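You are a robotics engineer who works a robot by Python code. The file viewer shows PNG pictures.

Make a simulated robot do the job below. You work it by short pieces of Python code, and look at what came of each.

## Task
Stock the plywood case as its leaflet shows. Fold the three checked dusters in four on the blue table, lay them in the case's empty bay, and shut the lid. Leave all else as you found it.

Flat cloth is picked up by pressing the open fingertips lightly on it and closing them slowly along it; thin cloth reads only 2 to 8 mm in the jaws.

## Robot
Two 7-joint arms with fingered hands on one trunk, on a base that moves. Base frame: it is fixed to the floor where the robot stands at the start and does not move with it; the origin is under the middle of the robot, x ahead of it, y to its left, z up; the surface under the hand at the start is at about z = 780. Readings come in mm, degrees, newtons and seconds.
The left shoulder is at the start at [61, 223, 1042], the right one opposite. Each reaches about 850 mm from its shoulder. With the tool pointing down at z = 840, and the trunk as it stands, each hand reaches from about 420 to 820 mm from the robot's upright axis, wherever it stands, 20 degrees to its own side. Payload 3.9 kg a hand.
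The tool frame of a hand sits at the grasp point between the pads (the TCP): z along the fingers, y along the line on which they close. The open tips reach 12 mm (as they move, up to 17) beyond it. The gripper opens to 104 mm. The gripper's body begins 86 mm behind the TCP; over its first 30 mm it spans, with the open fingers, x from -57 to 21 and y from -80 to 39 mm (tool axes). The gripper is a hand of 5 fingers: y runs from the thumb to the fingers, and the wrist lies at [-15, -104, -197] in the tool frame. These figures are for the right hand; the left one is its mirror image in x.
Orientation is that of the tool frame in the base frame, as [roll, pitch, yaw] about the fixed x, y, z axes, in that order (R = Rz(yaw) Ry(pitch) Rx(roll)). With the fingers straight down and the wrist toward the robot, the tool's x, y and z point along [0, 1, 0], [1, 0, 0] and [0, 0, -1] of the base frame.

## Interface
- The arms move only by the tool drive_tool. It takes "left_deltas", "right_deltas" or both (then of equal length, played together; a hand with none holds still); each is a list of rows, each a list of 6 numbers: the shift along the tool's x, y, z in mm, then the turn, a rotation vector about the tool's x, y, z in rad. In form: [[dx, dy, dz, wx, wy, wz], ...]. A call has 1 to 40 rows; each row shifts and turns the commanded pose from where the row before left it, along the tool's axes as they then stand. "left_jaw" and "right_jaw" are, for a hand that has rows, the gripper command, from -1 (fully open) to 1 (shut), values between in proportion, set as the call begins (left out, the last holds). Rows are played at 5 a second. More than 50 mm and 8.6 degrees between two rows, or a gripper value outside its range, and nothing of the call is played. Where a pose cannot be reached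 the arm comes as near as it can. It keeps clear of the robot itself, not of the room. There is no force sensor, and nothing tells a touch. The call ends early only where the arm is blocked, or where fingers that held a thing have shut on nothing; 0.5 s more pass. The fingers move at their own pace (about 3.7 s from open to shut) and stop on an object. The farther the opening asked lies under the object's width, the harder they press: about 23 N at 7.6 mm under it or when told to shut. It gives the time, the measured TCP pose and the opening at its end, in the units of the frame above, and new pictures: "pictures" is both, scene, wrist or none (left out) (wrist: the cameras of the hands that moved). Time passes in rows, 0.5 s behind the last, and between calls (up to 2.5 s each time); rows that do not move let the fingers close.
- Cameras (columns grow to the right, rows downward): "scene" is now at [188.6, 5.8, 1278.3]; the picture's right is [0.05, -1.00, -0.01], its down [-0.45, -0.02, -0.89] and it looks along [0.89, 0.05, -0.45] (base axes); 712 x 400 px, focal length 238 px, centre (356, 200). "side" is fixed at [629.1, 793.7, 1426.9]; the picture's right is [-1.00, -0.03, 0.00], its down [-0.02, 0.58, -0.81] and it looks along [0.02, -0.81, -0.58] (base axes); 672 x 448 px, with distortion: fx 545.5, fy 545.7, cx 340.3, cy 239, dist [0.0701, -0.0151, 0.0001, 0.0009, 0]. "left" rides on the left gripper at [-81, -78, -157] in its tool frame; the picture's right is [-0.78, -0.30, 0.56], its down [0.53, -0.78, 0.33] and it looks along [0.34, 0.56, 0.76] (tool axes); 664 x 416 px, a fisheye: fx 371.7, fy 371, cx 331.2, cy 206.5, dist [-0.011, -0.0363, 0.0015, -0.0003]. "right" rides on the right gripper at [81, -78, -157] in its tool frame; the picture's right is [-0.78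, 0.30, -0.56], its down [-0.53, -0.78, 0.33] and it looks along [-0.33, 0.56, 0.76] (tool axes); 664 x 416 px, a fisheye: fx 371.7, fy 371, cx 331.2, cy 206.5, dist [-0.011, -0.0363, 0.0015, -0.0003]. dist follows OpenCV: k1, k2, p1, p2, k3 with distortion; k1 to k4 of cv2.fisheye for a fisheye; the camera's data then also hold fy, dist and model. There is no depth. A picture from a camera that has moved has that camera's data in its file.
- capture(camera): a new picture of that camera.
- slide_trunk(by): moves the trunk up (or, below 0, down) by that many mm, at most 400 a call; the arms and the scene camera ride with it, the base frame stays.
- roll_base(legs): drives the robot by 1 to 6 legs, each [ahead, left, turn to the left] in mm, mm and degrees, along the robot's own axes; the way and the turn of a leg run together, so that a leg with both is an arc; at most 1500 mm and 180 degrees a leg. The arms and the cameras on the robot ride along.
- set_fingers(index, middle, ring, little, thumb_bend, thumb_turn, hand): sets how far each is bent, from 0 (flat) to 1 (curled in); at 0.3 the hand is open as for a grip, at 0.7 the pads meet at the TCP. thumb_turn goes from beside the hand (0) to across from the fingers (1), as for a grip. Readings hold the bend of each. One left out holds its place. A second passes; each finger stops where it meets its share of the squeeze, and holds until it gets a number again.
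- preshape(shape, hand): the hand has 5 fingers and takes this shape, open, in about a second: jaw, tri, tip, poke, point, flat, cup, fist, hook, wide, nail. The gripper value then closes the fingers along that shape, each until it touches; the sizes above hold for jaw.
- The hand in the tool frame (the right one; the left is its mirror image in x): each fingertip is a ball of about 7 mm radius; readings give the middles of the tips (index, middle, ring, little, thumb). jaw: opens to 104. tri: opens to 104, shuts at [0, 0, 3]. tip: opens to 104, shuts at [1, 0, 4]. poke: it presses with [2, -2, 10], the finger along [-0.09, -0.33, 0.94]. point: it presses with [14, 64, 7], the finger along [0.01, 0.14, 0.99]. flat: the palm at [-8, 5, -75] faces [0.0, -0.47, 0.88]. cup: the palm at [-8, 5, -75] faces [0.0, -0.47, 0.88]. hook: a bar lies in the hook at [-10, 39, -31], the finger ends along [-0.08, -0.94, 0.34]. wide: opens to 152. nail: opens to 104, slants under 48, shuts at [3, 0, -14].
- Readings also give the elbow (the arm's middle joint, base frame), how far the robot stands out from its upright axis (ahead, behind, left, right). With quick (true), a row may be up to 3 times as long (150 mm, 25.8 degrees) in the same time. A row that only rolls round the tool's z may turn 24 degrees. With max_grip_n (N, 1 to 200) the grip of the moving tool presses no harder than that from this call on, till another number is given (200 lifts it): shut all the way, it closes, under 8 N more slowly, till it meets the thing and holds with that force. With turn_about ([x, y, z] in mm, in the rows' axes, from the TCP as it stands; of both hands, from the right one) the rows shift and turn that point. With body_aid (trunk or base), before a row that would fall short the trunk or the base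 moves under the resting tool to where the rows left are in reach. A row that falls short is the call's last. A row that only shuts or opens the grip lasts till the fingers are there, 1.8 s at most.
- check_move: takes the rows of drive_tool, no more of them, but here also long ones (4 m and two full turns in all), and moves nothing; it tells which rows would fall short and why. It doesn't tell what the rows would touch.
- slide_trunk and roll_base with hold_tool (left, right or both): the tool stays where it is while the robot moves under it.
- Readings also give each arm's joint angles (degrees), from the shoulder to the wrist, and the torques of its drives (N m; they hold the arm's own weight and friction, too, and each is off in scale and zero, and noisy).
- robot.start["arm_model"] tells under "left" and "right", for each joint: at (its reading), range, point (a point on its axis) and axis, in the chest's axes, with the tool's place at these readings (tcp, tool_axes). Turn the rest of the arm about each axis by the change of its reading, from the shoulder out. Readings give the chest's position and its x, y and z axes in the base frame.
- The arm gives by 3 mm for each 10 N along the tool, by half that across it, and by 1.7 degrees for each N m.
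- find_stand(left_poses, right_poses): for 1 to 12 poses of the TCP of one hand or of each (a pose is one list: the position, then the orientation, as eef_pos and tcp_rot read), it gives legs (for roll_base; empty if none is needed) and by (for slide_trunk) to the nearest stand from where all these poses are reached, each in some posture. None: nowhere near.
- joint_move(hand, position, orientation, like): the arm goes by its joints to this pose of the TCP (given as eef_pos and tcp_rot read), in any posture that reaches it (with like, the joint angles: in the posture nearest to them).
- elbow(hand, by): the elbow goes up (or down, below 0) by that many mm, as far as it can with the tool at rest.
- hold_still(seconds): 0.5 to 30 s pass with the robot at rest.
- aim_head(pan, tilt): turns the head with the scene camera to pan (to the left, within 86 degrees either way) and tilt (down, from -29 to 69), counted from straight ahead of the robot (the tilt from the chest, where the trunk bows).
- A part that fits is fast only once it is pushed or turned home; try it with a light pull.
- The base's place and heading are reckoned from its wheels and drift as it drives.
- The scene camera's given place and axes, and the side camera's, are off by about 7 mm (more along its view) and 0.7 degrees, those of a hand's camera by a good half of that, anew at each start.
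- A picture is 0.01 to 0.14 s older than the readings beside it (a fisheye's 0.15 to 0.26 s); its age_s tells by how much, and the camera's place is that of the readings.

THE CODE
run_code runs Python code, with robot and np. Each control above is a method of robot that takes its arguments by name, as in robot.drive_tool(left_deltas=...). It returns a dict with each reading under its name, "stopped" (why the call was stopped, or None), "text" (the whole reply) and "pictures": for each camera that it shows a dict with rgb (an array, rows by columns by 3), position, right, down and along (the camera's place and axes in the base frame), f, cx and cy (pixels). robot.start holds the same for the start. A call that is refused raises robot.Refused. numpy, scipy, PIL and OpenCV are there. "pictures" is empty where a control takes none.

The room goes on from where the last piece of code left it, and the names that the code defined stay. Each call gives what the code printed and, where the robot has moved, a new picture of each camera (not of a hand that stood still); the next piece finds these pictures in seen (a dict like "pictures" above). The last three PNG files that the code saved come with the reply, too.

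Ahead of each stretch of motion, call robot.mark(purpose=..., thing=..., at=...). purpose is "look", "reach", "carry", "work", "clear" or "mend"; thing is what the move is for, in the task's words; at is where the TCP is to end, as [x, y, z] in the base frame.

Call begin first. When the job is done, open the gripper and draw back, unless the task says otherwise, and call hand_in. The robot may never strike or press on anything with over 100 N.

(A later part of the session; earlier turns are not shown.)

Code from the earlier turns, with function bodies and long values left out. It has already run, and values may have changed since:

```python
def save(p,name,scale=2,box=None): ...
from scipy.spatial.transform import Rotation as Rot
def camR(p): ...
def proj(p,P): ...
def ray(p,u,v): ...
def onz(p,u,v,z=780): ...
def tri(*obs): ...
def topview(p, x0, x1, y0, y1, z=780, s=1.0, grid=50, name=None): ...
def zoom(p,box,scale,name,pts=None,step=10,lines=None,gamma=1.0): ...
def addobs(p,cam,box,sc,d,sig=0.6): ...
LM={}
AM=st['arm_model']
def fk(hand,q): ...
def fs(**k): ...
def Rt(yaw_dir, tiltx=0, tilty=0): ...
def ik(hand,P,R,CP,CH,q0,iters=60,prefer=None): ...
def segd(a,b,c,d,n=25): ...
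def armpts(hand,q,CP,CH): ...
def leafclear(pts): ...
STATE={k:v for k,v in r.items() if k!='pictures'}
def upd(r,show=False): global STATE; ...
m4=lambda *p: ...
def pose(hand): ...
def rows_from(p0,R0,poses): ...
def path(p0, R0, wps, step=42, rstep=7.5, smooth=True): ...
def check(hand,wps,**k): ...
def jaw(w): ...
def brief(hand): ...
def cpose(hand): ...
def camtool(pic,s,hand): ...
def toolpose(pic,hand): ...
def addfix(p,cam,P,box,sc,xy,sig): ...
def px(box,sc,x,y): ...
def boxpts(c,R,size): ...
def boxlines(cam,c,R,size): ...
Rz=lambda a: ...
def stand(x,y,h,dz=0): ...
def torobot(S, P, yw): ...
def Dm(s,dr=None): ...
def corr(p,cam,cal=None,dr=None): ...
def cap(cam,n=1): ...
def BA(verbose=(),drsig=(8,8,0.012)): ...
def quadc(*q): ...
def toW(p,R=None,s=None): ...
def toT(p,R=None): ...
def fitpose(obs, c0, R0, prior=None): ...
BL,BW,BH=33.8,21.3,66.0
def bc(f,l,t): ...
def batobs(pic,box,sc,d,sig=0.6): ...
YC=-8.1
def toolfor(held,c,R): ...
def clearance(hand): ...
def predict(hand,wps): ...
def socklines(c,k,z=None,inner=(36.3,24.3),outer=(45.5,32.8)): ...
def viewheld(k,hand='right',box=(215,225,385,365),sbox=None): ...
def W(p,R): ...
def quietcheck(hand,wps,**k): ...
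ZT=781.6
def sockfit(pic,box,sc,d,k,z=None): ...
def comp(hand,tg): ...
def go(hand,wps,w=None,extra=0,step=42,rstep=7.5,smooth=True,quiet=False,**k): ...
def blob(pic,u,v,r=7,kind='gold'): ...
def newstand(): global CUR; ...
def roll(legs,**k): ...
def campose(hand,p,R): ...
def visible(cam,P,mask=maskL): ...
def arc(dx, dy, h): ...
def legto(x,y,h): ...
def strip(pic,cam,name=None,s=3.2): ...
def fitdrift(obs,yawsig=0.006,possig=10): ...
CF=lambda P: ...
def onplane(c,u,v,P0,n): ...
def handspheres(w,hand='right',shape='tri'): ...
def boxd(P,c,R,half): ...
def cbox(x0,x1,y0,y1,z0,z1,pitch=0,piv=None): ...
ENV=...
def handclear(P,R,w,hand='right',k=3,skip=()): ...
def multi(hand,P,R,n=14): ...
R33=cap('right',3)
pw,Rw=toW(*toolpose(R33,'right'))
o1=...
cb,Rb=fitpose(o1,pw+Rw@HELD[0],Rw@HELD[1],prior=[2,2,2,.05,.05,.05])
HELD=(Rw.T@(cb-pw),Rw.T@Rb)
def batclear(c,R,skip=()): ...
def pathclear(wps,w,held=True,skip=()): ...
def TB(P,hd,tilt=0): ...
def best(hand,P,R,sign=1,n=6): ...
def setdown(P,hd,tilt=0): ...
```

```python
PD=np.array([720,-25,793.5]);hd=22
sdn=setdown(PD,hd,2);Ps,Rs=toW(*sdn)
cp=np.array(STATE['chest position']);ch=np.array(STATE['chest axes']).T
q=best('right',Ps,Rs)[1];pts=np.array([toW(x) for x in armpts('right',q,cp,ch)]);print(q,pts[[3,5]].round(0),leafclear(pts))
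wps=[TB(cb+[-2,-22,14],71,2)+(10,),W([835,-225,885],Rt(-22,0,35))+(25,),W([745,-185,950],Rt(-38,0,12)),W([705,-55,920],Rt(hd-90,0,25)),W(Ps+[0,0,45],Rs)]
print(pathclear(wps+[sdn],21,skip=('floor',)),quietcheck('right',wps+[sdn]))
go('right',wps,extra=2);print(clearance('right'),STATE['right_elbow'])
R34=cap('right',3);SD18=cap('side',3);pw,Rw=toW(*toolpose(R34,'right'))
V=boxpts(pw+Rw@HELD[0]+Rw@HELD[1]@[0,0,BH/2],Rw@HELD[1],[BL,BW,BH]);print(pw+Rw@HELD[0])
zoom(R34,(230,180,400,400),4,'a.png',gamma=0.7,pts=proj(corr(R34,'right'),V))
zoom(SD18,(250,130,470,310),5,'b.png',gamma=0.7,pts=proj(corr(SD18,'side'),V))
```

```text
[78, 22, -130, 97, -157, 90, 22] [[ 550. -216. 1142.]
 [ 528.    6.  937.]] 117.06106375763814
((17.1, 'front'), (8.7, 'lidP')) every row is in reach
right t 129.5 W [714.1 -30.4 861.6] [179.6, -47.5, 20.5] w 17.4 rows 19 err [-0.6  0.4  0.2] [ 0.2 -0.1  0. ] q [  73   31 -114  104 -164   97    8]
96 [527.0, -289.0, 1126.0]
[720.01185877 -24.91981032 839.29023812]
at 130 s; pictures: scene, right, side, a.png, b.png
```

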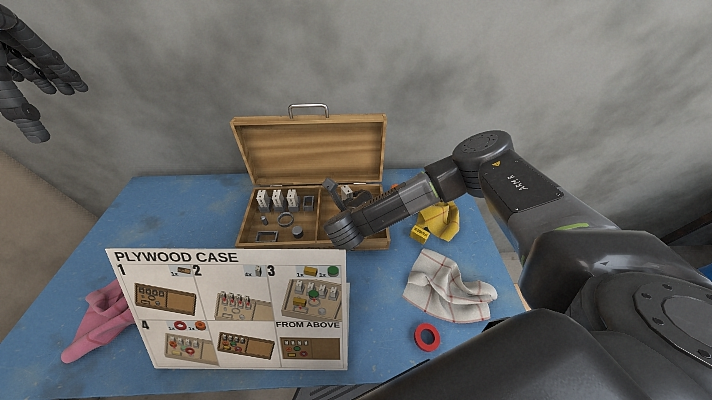

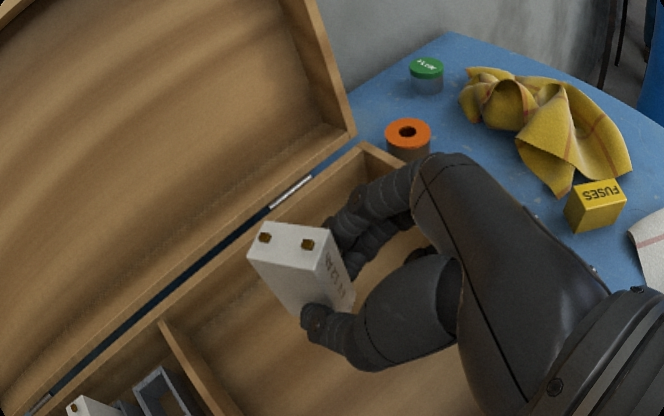

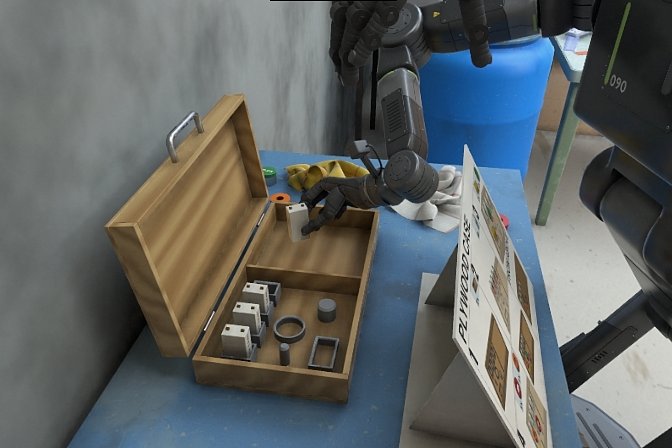

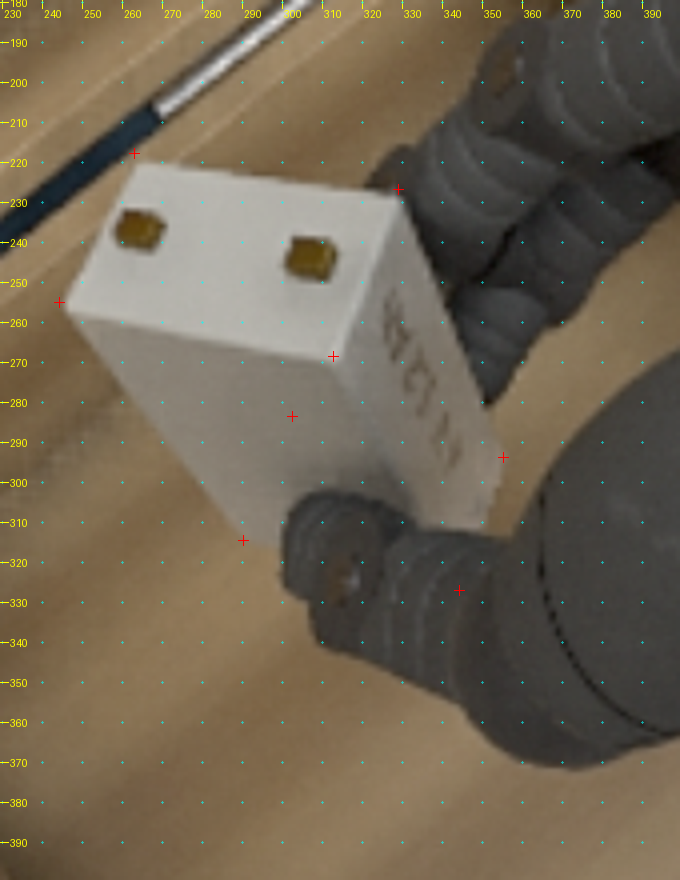

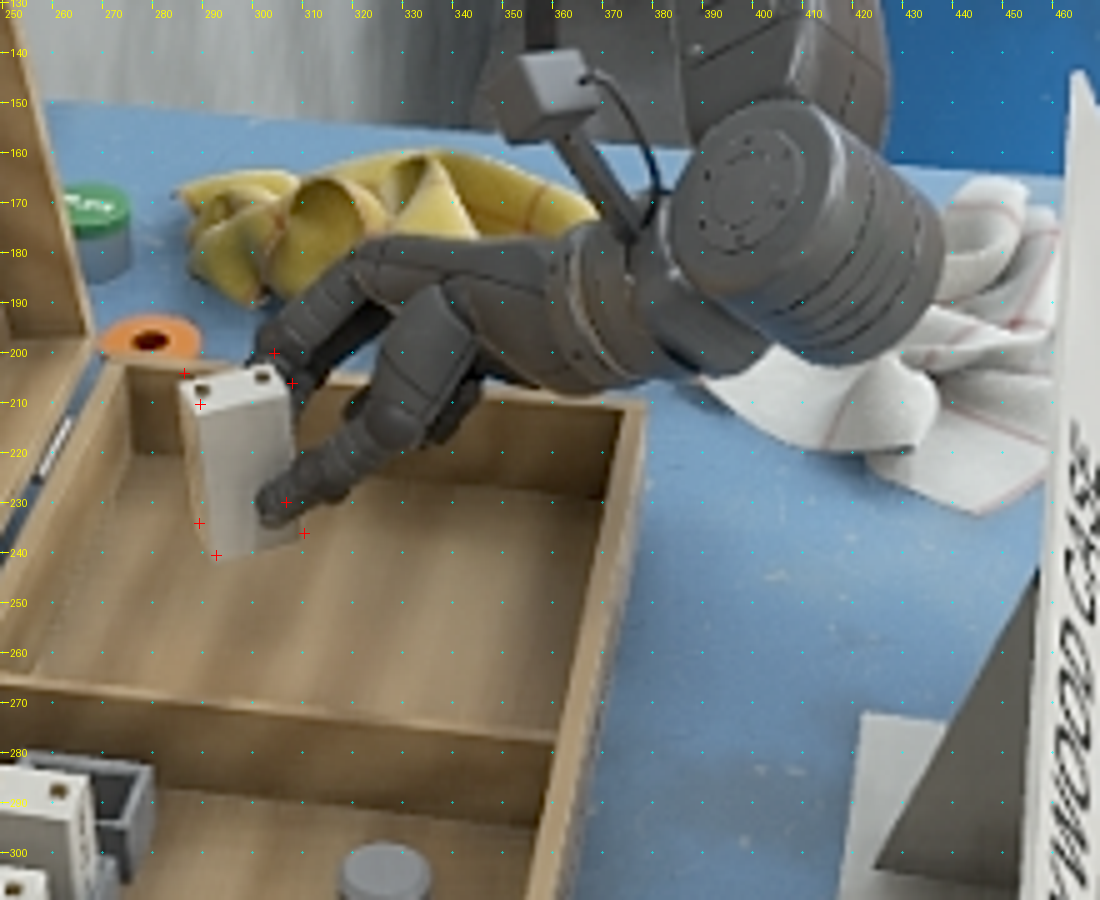

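```python
t1=comp('right',setdown(PD+[0,0,1.2],hd,1))
print(quietcheck('right',[(t1[0],t1[1],12)]))
go('right',[(t1[0]+[0,0,10],t1[1],18),(t1[0],t1[1],6)],smooth=False)
p0,R0_=cpose('right')
go('right',[(p0,R0_)],w=50,extra=3)
Ps,Rs=toW(p0,R0_)
robot.mark(purpose="reach", thing="fourth battery", at=[720,-25,850])
back=[W(Ps+Rz(hd)@[-32,0,30],Rs)+(16,),W(Ps+Rz(hd)@[-35,0,85],Rt(hd-80,0,28))+(30,),W(PD+[-8,0,118],Rt(hd-25)),W(PD+[0,0,100],Rt(hd))]
print(quietcheck('right',back))
ENV['bD']=(PD+[0,0,33],Rz(hd),np.array([17,10.7,33]));print(pathclear(back,50,held=False,skip=('floor',)));ENV.pop('bD')
```

```text
every row is in reach
right t 130.6 W [714.5 -31.  818.3] [178.9, -48.8, 20.9] w 16.6 rows 4 err [-0.5  0.3  0.9] [-0.1  0.  -0.2] q [  72   26 -122   98 -164   93   16]
right t 132.8 W [714.2 -31.1 818.2] [179.1, -48.7, 20.8] w 49.2 rows 4 err [-0.8  0.2  0.8] [ 0.1 -0.1 -0.2] q [  72   26 -122   98 -164   93   16]
every row is in reach
((9.9, 'bD'), None)
at 133 s; pictures: scene, right, side
```

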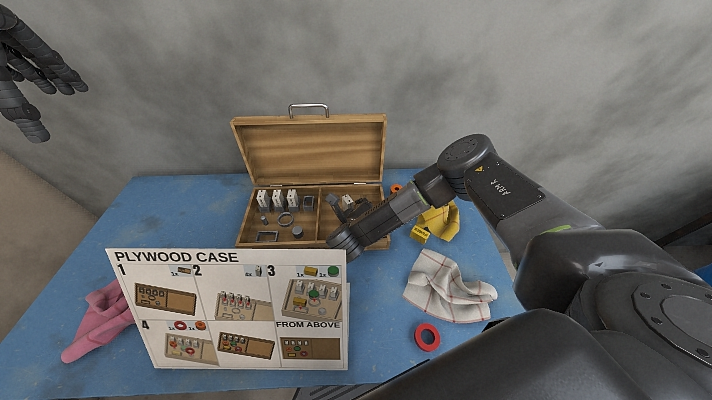

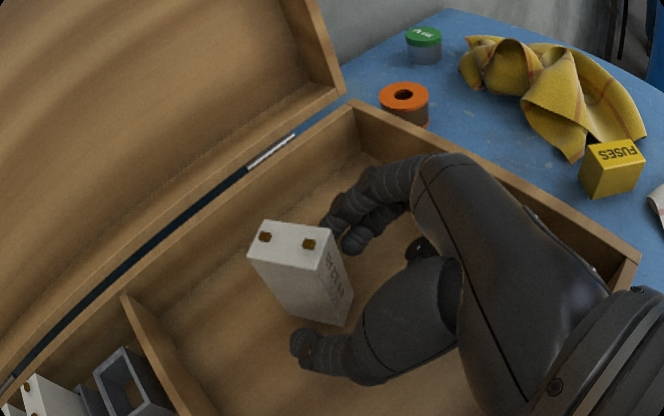

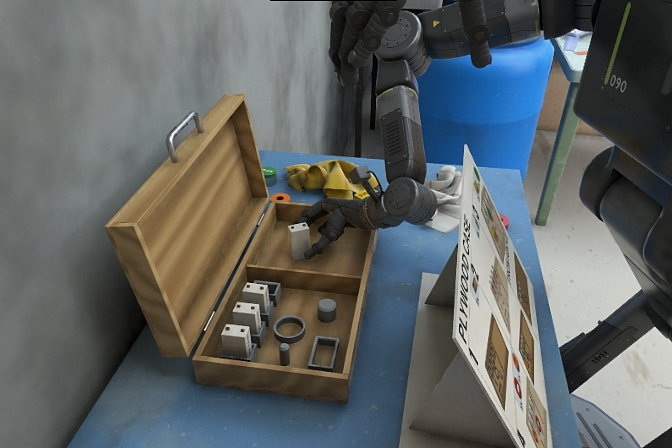

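```python
import inspect
r=go('right',back,extra=2)
Rp=cap('right',3);Sp=cap('side',3);Sc=cap('scene',3)
c=corr(Rp,'right');uv=proj(c,boxpts(PD+[0,0,33],Rz(22),[BL,BW,BH]));print(uv.round(0),PD)
u,v=uv.mean(0).astype(int);bR=(u-60,v-65,u+60,v+55);print(bR)
zoom(Rp,bR,8,'a.png',gamma=0.75,pts=uv)
c=corr(Sp,'side');uv=proj(c,boxpts(PD+[0,0,33],Rz(22),[BL,BW,BH]));u,v=uv.mean(0).astype(int);bS=(u-35,v-35,u+35,v+35);print(bS)
zoom(Sp,bS,12,'b.png',gamma=0.75,pts=uv)
```

```text
right t 137.1 W [719.4 -25.4 894.1] [-179.8, 0.1, 109.9] w 49.4 rows 20 err [-0.6 -0.4  0.6] [ 0.2 -0.1 -0.3] q [  99   42 -126  103 -134   42 -102]
[[258. 329.]
 [301. 324.]
 [233. 316.]
 [271. 309.]
 [274. 291.]
 [319. 276.]
 [251. 278.]
 [292. 260.]] [720.  -25.  793.5]
(np.int64(214), np.int64(232), np.int64(334), np.int64(352))
(np.int64(265), np.int64(205), np.int64(335), np.int64(275))
at 137 s; pictures: scene, right, side, a.png, b.png
```

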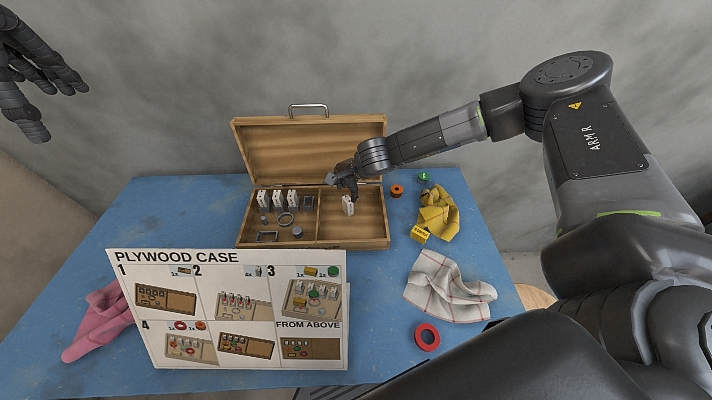

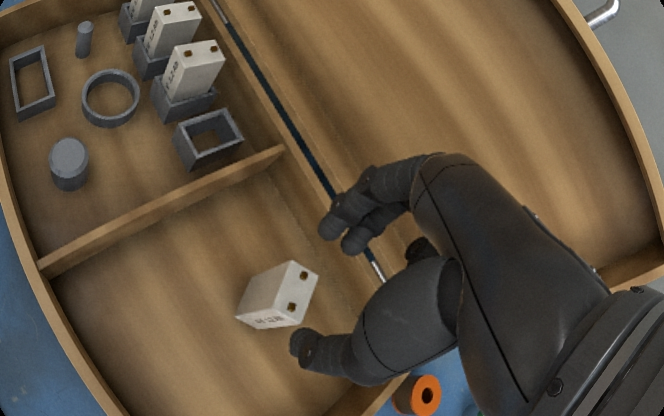

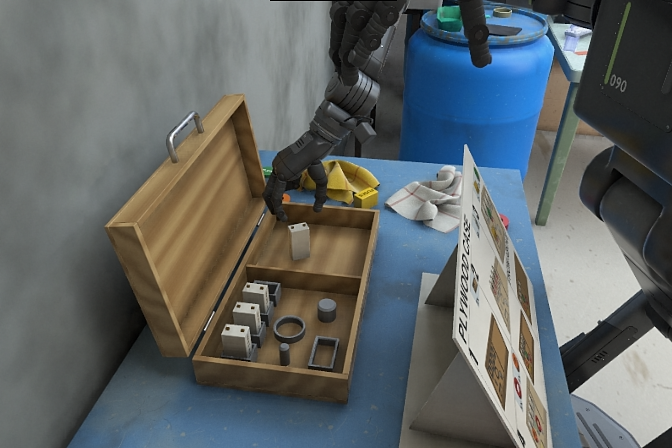

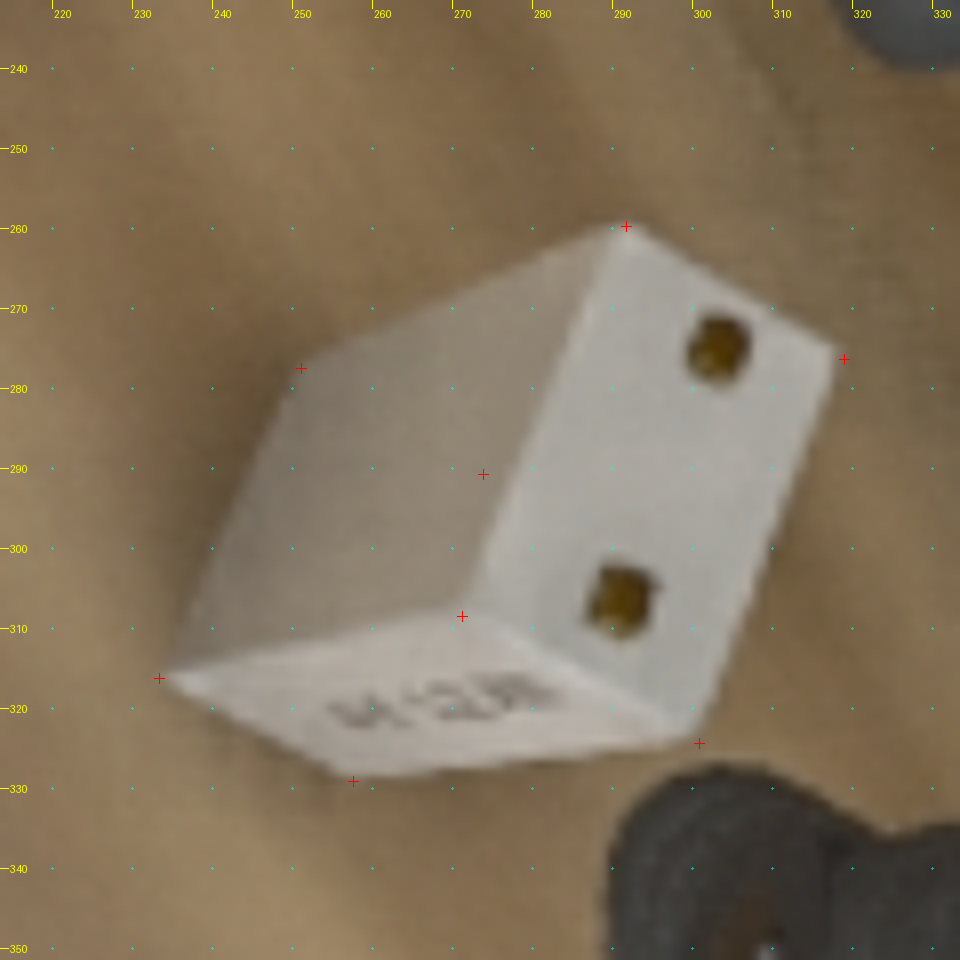

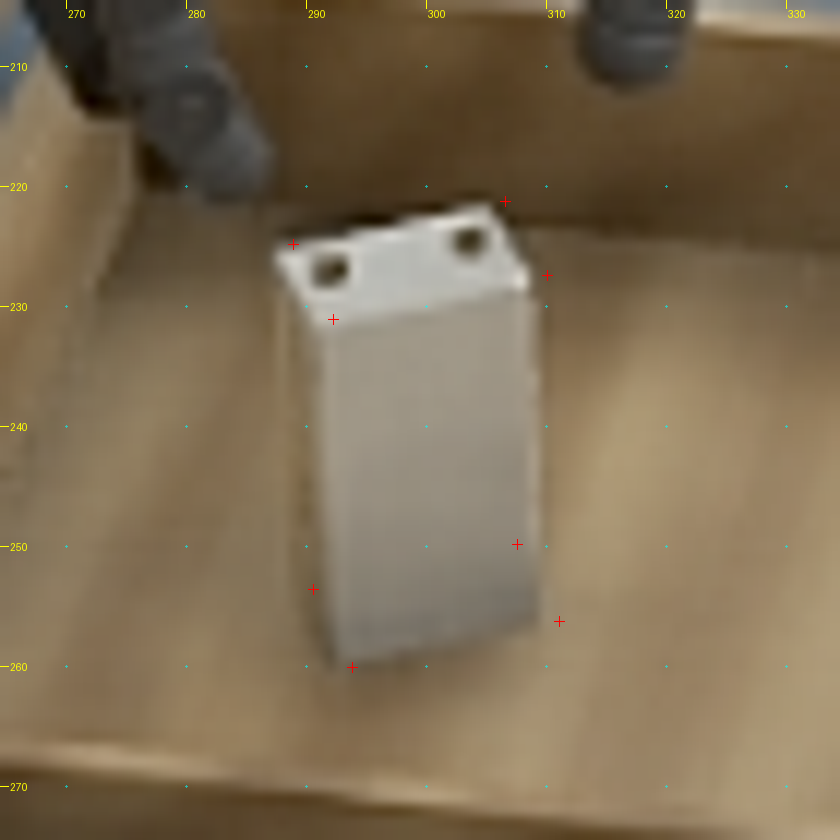

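```python
o=batobs(Rp,bR,8,{'f':(719,348),'n':(620,599),'flt':(626,222),'frt':(840,350),'nlt':(463,606),'nrt':(698,738),'flb':(299,365),'nlb':(160,678),'nrb':(348,778)})
cb,Rb=fitpose(o,PD,Rz(22),prior=np.array([5,5,0.7,.004,.004,.1]));print(cb.round(1),Rot.from_matrix(Rb).as_euler('xyz',degrees=True).round(1))
c=corr(Rp,'right')
zoom(Rp,(100,0,280,180),5.5,'a.png',gamma=0.75,lines=socklines(c,'S4')+socklines(c,'S3'),pts=proj(c,np.array([LM[k] for k in('ring','b1f','b1n')])))
zoom(Rp,(0,10,180,200),5,'b.png',gamma=0.75,pts=proj(c,np.array([LM[k] for k in('ring','pin','peg','fh')])))
```

```text
fit rms 0.52 sd [0.3 0.2 0.6] [0.2 0.2 0.4]
[720.2 -24.6 793.6] [ 0.   0.2 22. ]
at 137 s; pictures: a.png, b.png
```

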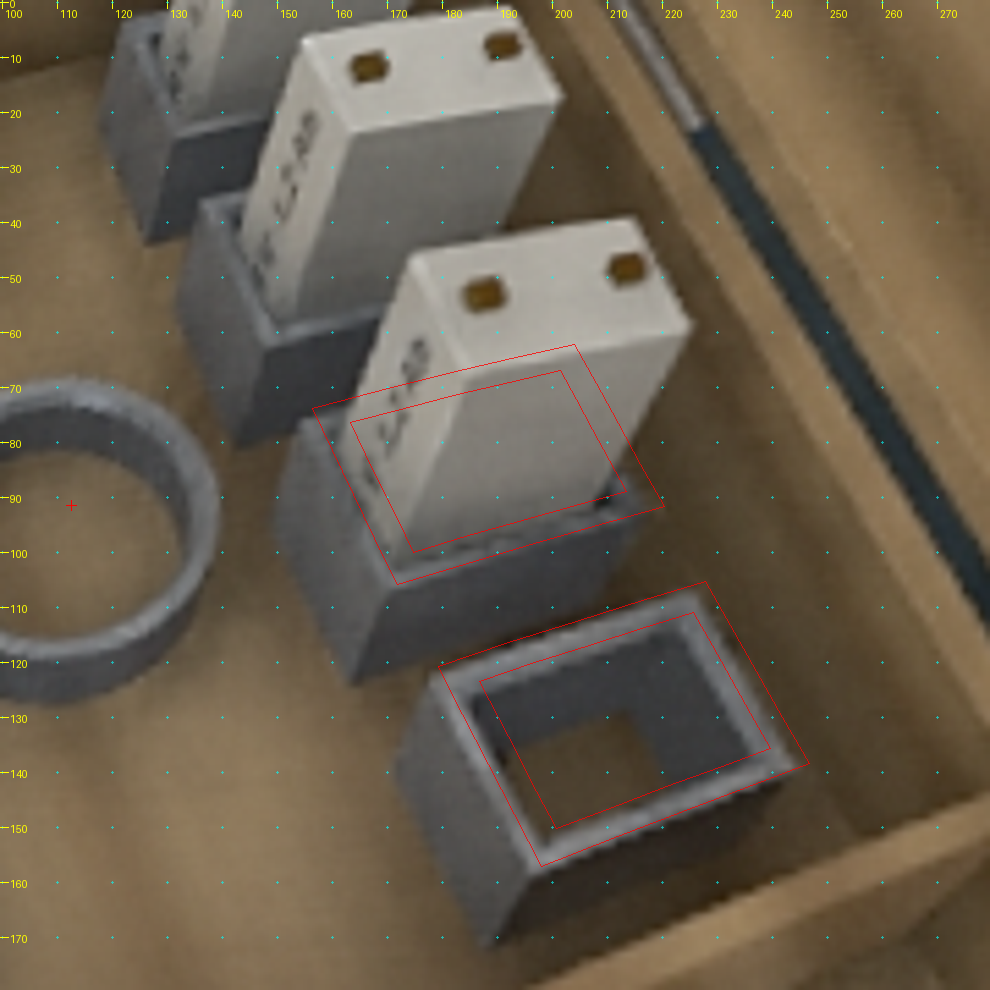

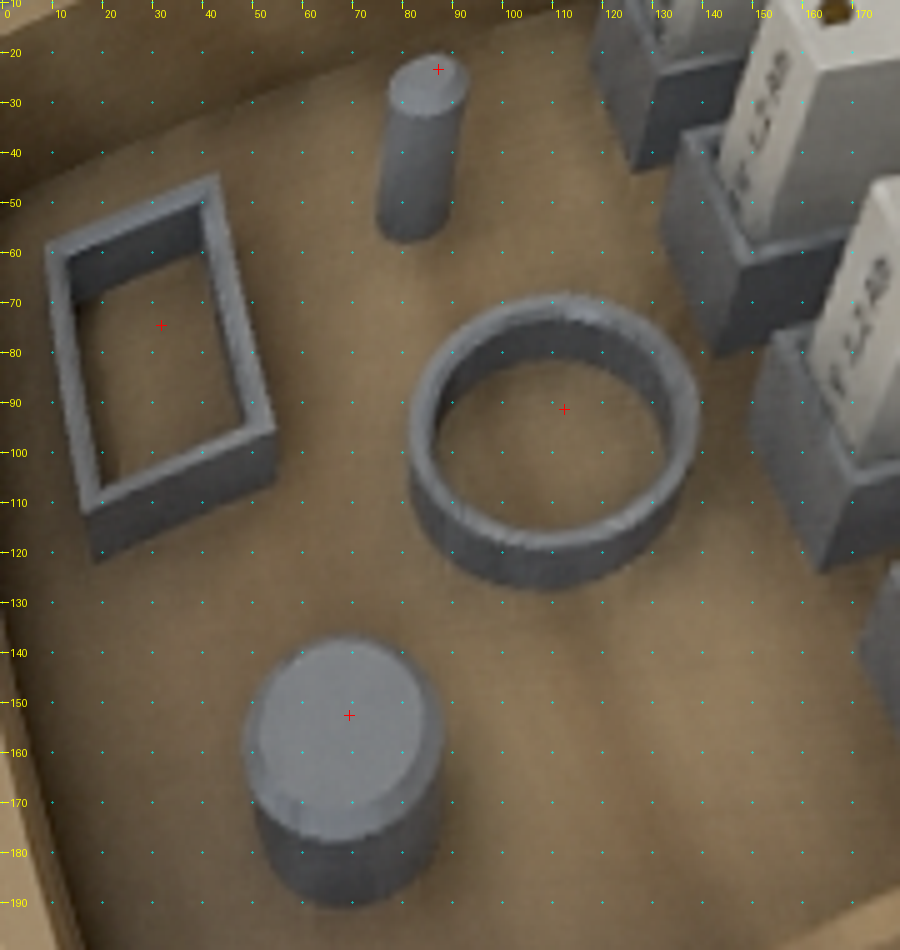

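```python
Rg=Rt(22.0);top=cb+[0,0,BH];Pg=top-[0,0,13]-Rg@[0,-1,3.5];print(Pg)
print(handclear(Pg,Rg,52))
tg=comp('right',W(Pg,Rg))
robot.mark(purpose='reach',thing='fourth battery',at=Pg.tolist())
go('right',[(tg[0],tg[1],16)],w=52)
go('right',[tg],w=0,extra=3,max_grip_n=14)
Rp=cap('right',3)
c=corr(Rp,'right');uv=proj(c,boxpts(cb+[0,0,33],Rb,[BL,BW,BH]));u,v=uv.mean(0).astype(int);bR=(u-75,v-70,u+75,v+60);print(bR)
zoom(Rp,bR,7,'a.png',gamma=0.75,pts=uv)
```

```text
[721.09349989 -24.19552421 850.06677347]
[('back', 33.1), ('lidB', 40.6), ('floor', 45.6)]
right t 138.1 W [721.8 -24.  850.3] [179.9, 0.3, 109.5] w 51.2 rows 3 err [ 0.1 -0.2  0.8] [ 0.1 -0.4 -0.2] q [  92   40 -124   99 -141   41  -98]
right t 140.1 W [721.4 -23.6 849.7] [179.9, 0.3, 109.4] w 28.8 rows 4 err [-0.3  0.2  0.2] [ 0.1 -0.4 -0.1] q [  92   40 -124   99 -141   41  -98]
(np.int64(233), np.int64(222), np.int64(383), np.int64(352))
at 140 s; pictures: scene, right, side, a.png
```

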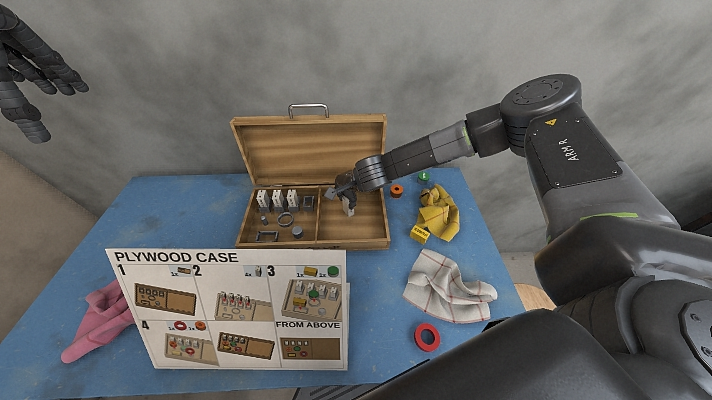

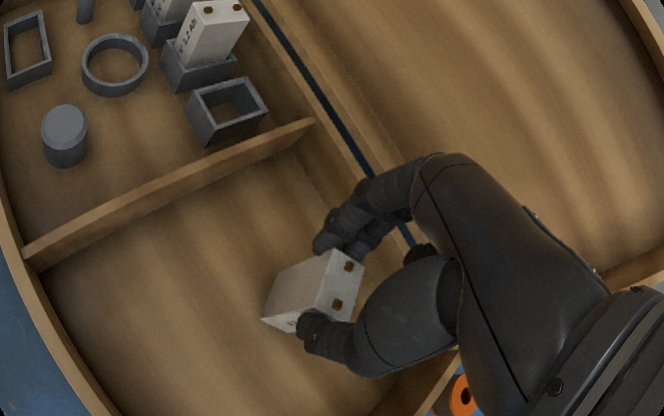

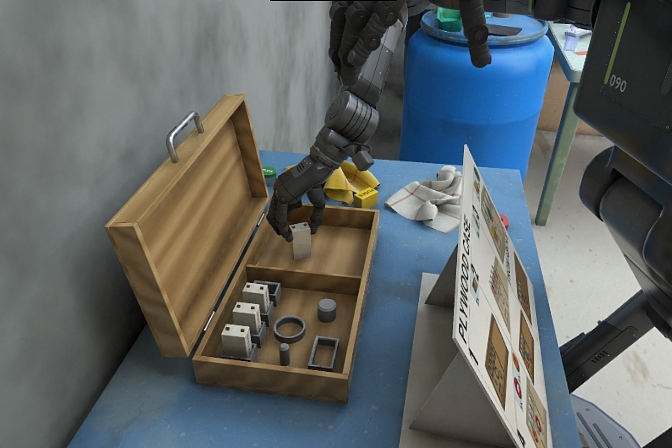

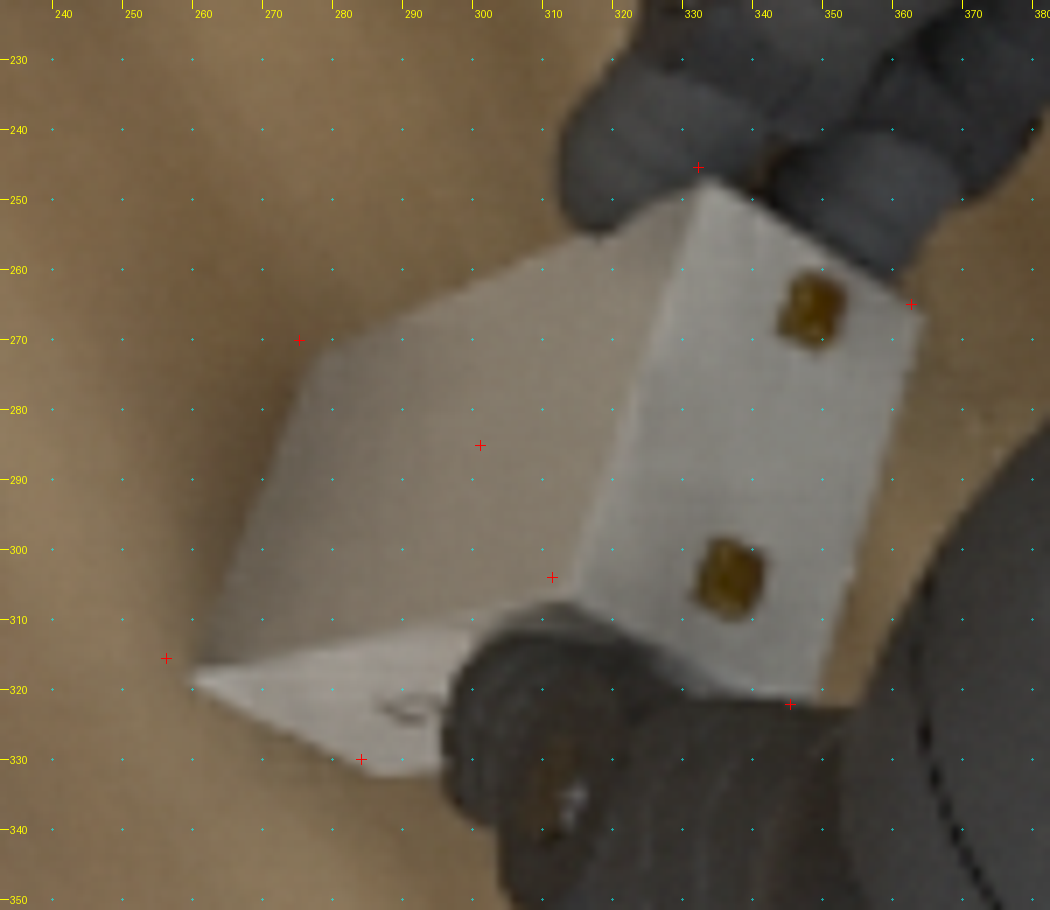

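```python
o=batobs(Rp,bR,7,{'f':(812,310),'n':(730,578),'flt':(707,175),'frt':(925,316),'nlt':(565,595),'flb':(317,352),'nlb':(184,678),'nrb':(380,778)})
cb2,Rb2=fitpose(o,cb,Rb,prior=np.array([5,5,0.7,.02,.02,.1]));print(cb2.round(1),Rot.from_matrix(Rb2).as_euler('xyz',degrees=True).round(1))
pw,Rw=toW(*toolpose(Rp,'right'));HELD=(Rw.T@(cb2-pw),Rw.T@Rb2);print(HELD[0],Rot.from_matrix(Rt(0).T@Rt(0)@HELD[1]).as_euler('xyz',degrees=True))
S4=LM['S4'].copy()
t1=toolfor(HELD,cb2+[0,3,45],Rz(14));t2=toolfor(HELD,[745,30,858],Rz(2));t3=toolfor(HELD,[S4[0]-3,S4[1]-3,853],Rz(YC));t4=toolfor(HELD,[S4[0]-0.5,S4[1]-0.5,832],Rz(YC))
wps=[(t1[0],t1[1],25),t2,t3,(t4[0],t4[1],14)]
print(pathclear(wps,30),quietcheck('right',wps))
```

```text
fit rms 0.8 sd [0.4 0.3 0.6] [0.3 0.2 0.4]
[720.1 -26.6 794.3] [-0.6  0.4 22.5]
[-2.07673232 -2.22752257 55.36711162] [179.70910882  -0.52831215  89.29953803]
((27.5, 'b3'), (17.0, 'div')) every row is in reach
at 140 s; pictures: scene, side
```

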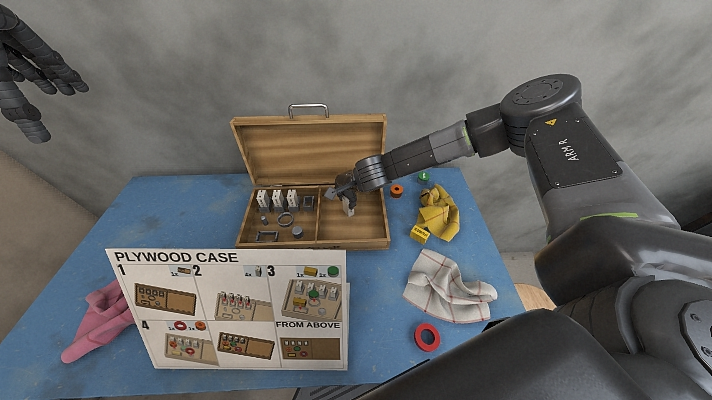

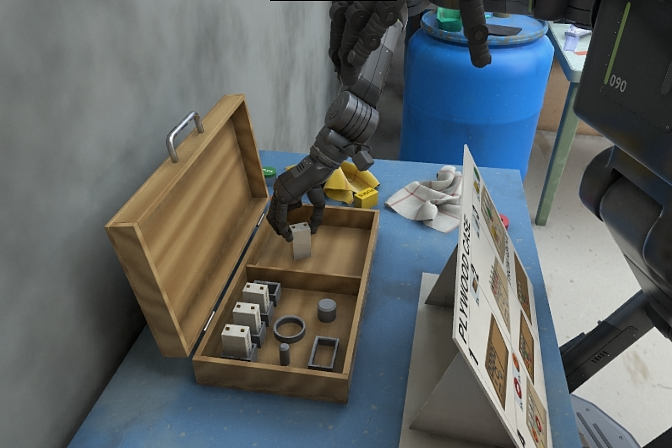

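```python
t4=toolfor(HELD,[S4[0]-1.2,S4[1]-0.5,826],Rz(YC));t4=comp('right',t4)
wps=[(t1[0],t1[1],25),t2,t3,(t4[0],t4[1],14)]
robot.mark(purpose='carry',thing='fourth battery',at=toW(toolfor(HELD,[S4[0],S4[1],793],Rz(YC))[0]).tolist())
go('right',wps,extra=2)
Rp,Sp=viewheld('S4')
```

```text
right t 143.1 W [769.9  99.8 880.8] [179.8, -0.4, 79.1] w 29.0 rows 10 err [-0.6  0.  -0.4] [ 0.2 -0.3 -0.4] q [  89   13 -115   75 -126   65  -80]
bottom at [767.7  98.6 825.6] [ 0.   0.3 -7.8]
(np.int64(219), np.int64(222))
at 143 s; pictures: scene, right, side, a.png, b.png
```

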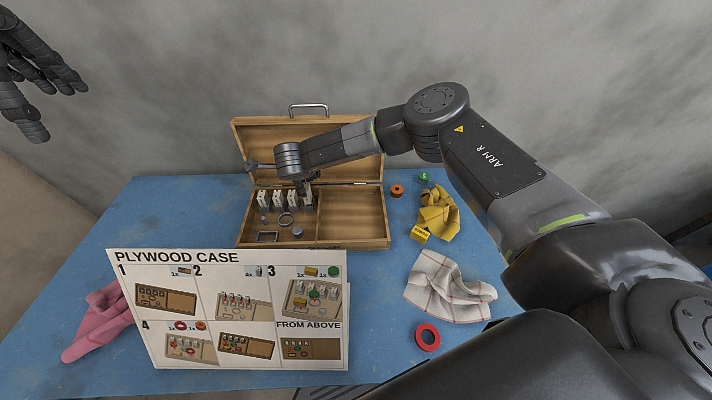

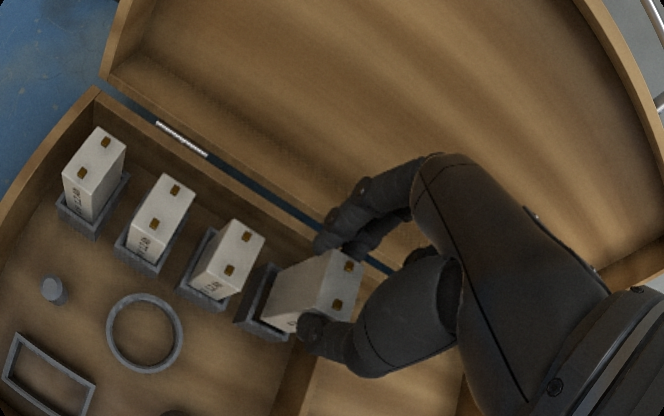

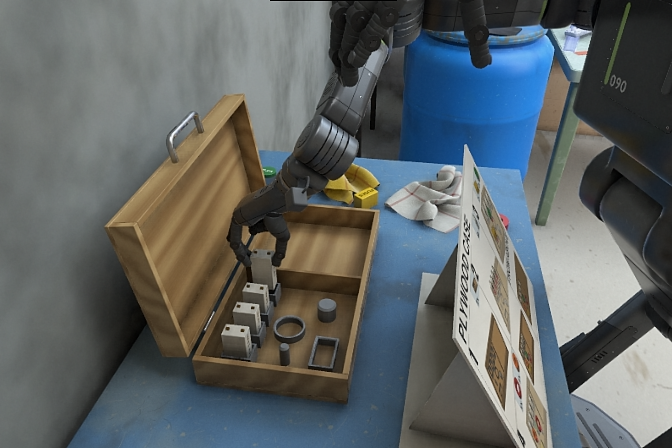

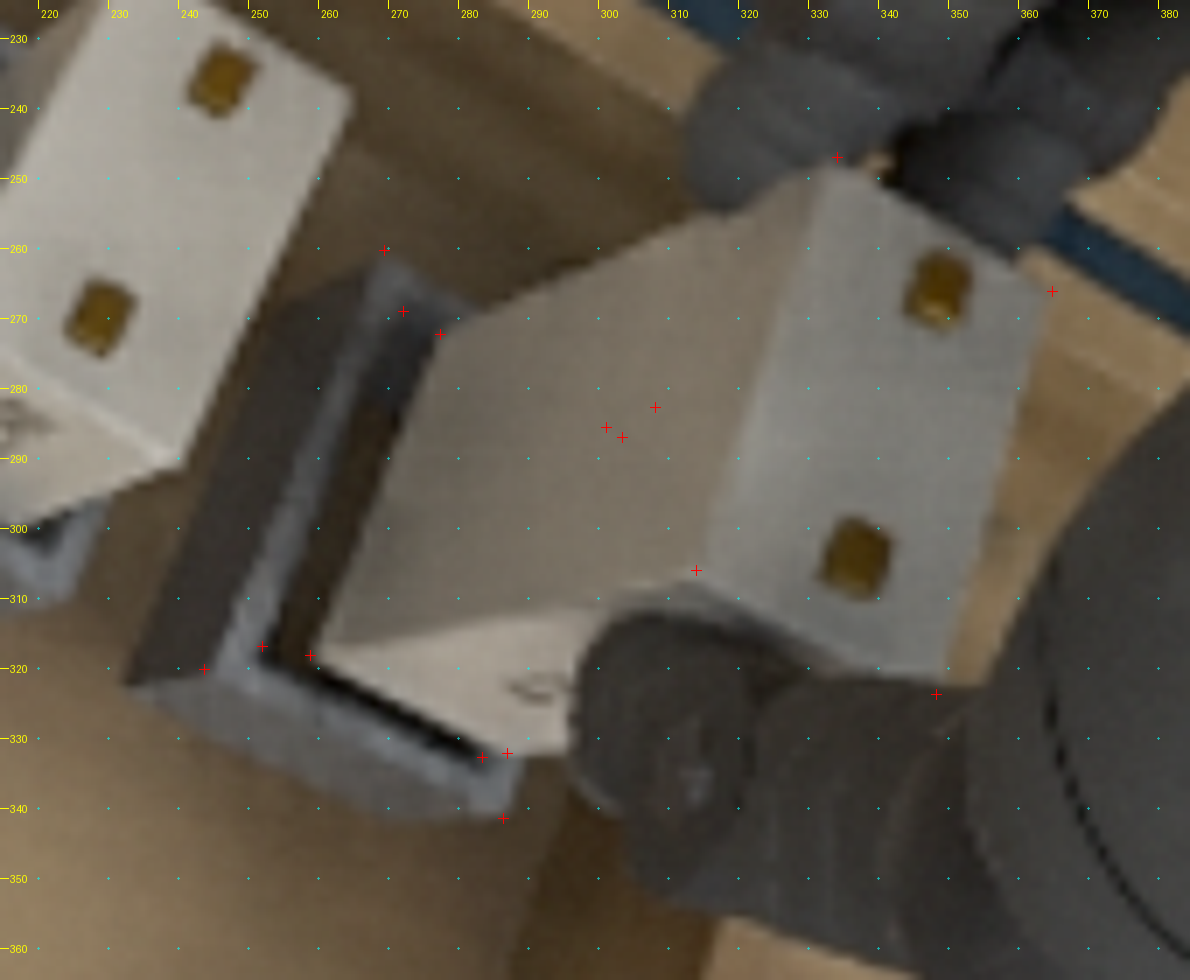

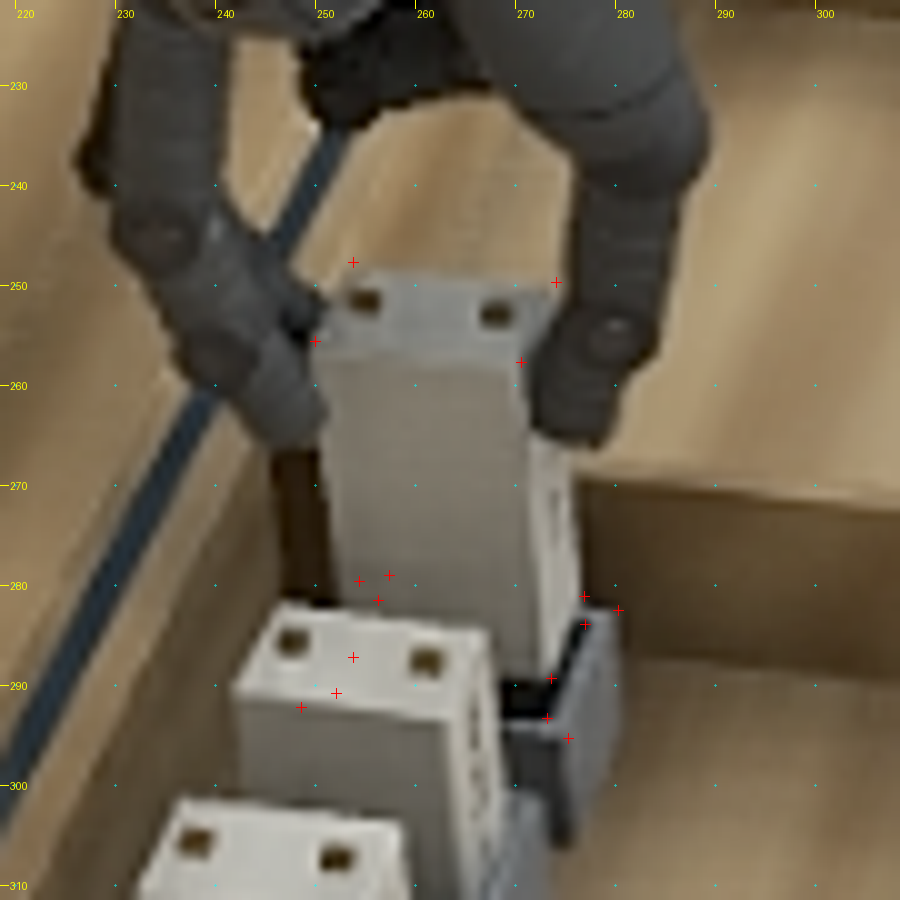

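```python
t=comp('right',toolfor(HELD,[768.2,98.6,812],Rz(YC)))
go('right',[(t[0],t[1],5)],extra=1)
Rp,Sp=viewheld('S4')
```

```text
right t 144.1 W [770.8  99.7 867.6] [179.4, -0.3, 78.6] w 29.0 rows 4 err [ 0.  -0.4 -0.2] [ 0.1 -0.3 -0.2] q [  87   13 -115   73 -128   65  -79]
bottom at [769.2  98.1 812.3] [-0.  -0.1 -8.3]
(np.int64(219), np.int64(222))
at 144 s; pictures: scene, right, side, a.png, b.png
```

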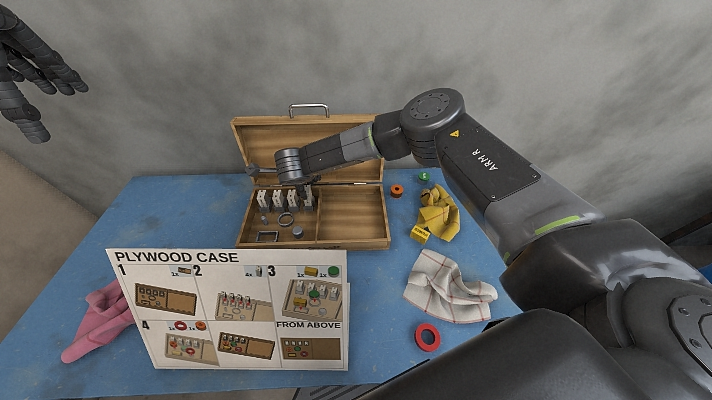

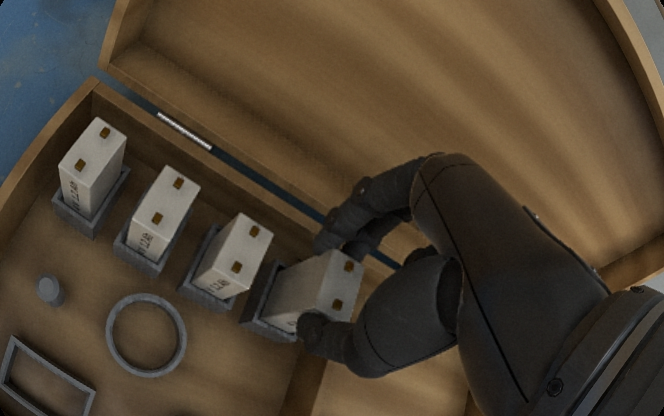

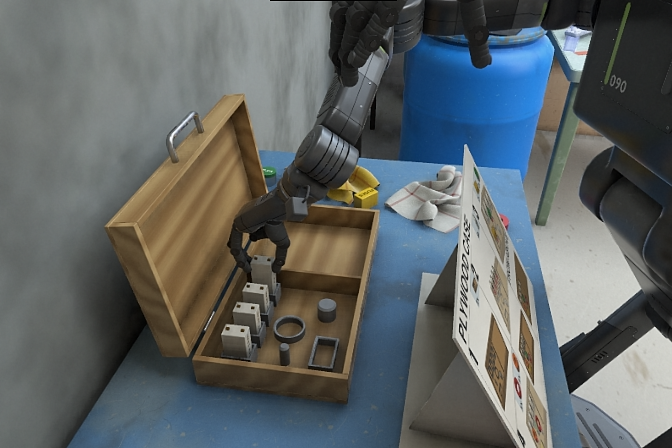

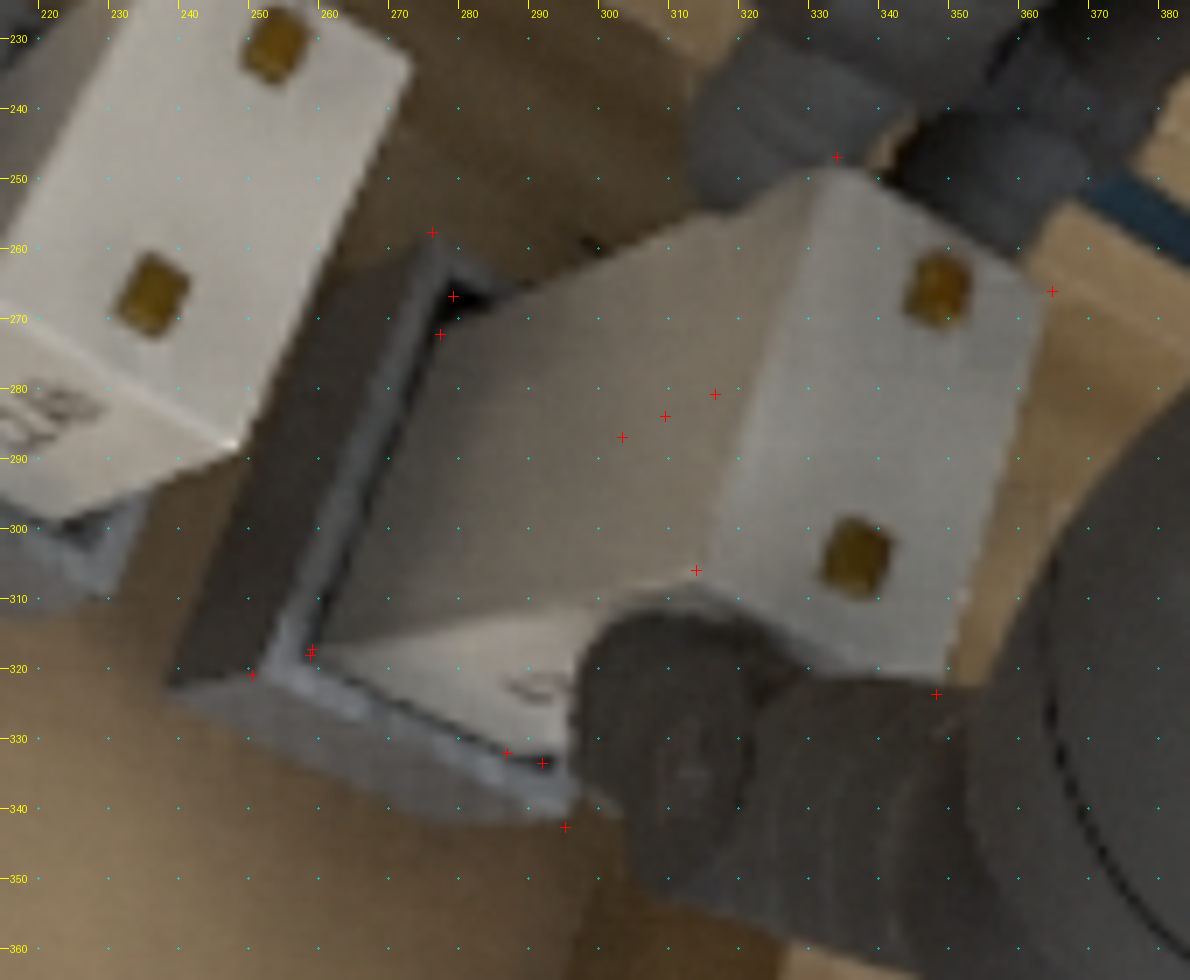

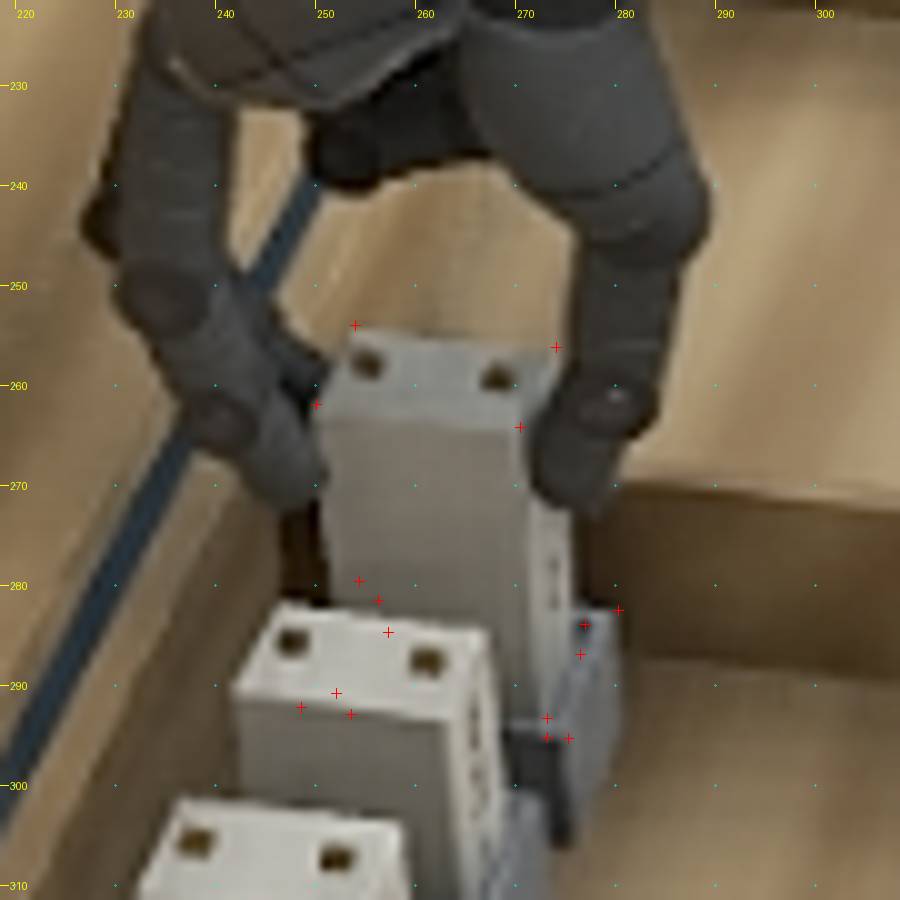

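```python
pc,Rc=cpose('right')
go('right',[(pc-[0,0,19.3],Rc,7)],extra=0)
robot.mark(purpose='clear',thing='fourth battery',at=(toW(pc)+[0,0,40]).tolist())
go('right',[cpose('right')],w=46,extra=2)
Rp=cap('right',3);Sp=cap('side',3);Sc=cap('scene',3)
zoom(Sp,(210,230,330,370),7,'a.png',gamma=0.8)
c=corr(Sc,'scene');zoom(Sc,(380,165,480,255),10,'b.png',gamma=0.9,pts=proj(c,np.array([LM[k] for k in('fuse','tin','spool')])))
c=corr(Sp,'side');zoom(Sp,(250,145,400,220),7,'c.png',gamma=0.9,pts=proj(c,np.array([LM[k] for k in('fuse','tin','spool')])))
```

```text
right t 145.2 W [770.2 100.2 849.3] [179.4, -0.3, 78.6] w 29.2 rows 3 err [-0.6  0.1  0.8] [ 0.1 -0.3 -0.2] q [  85   12 -116   71 -129   63  -79]
right t 147.1 W [770.7  99.7 848.4] [179.3, -0.3, 78.6] w 45.2 rows 3 err [-0.1 -0.4 -0.1] [ 0.  -0.3 -0.2] q [  85   12 -116   71 -129   63  -78]
at 147 s; pictures: scene, right, side, a.png, b.png, c.png
```

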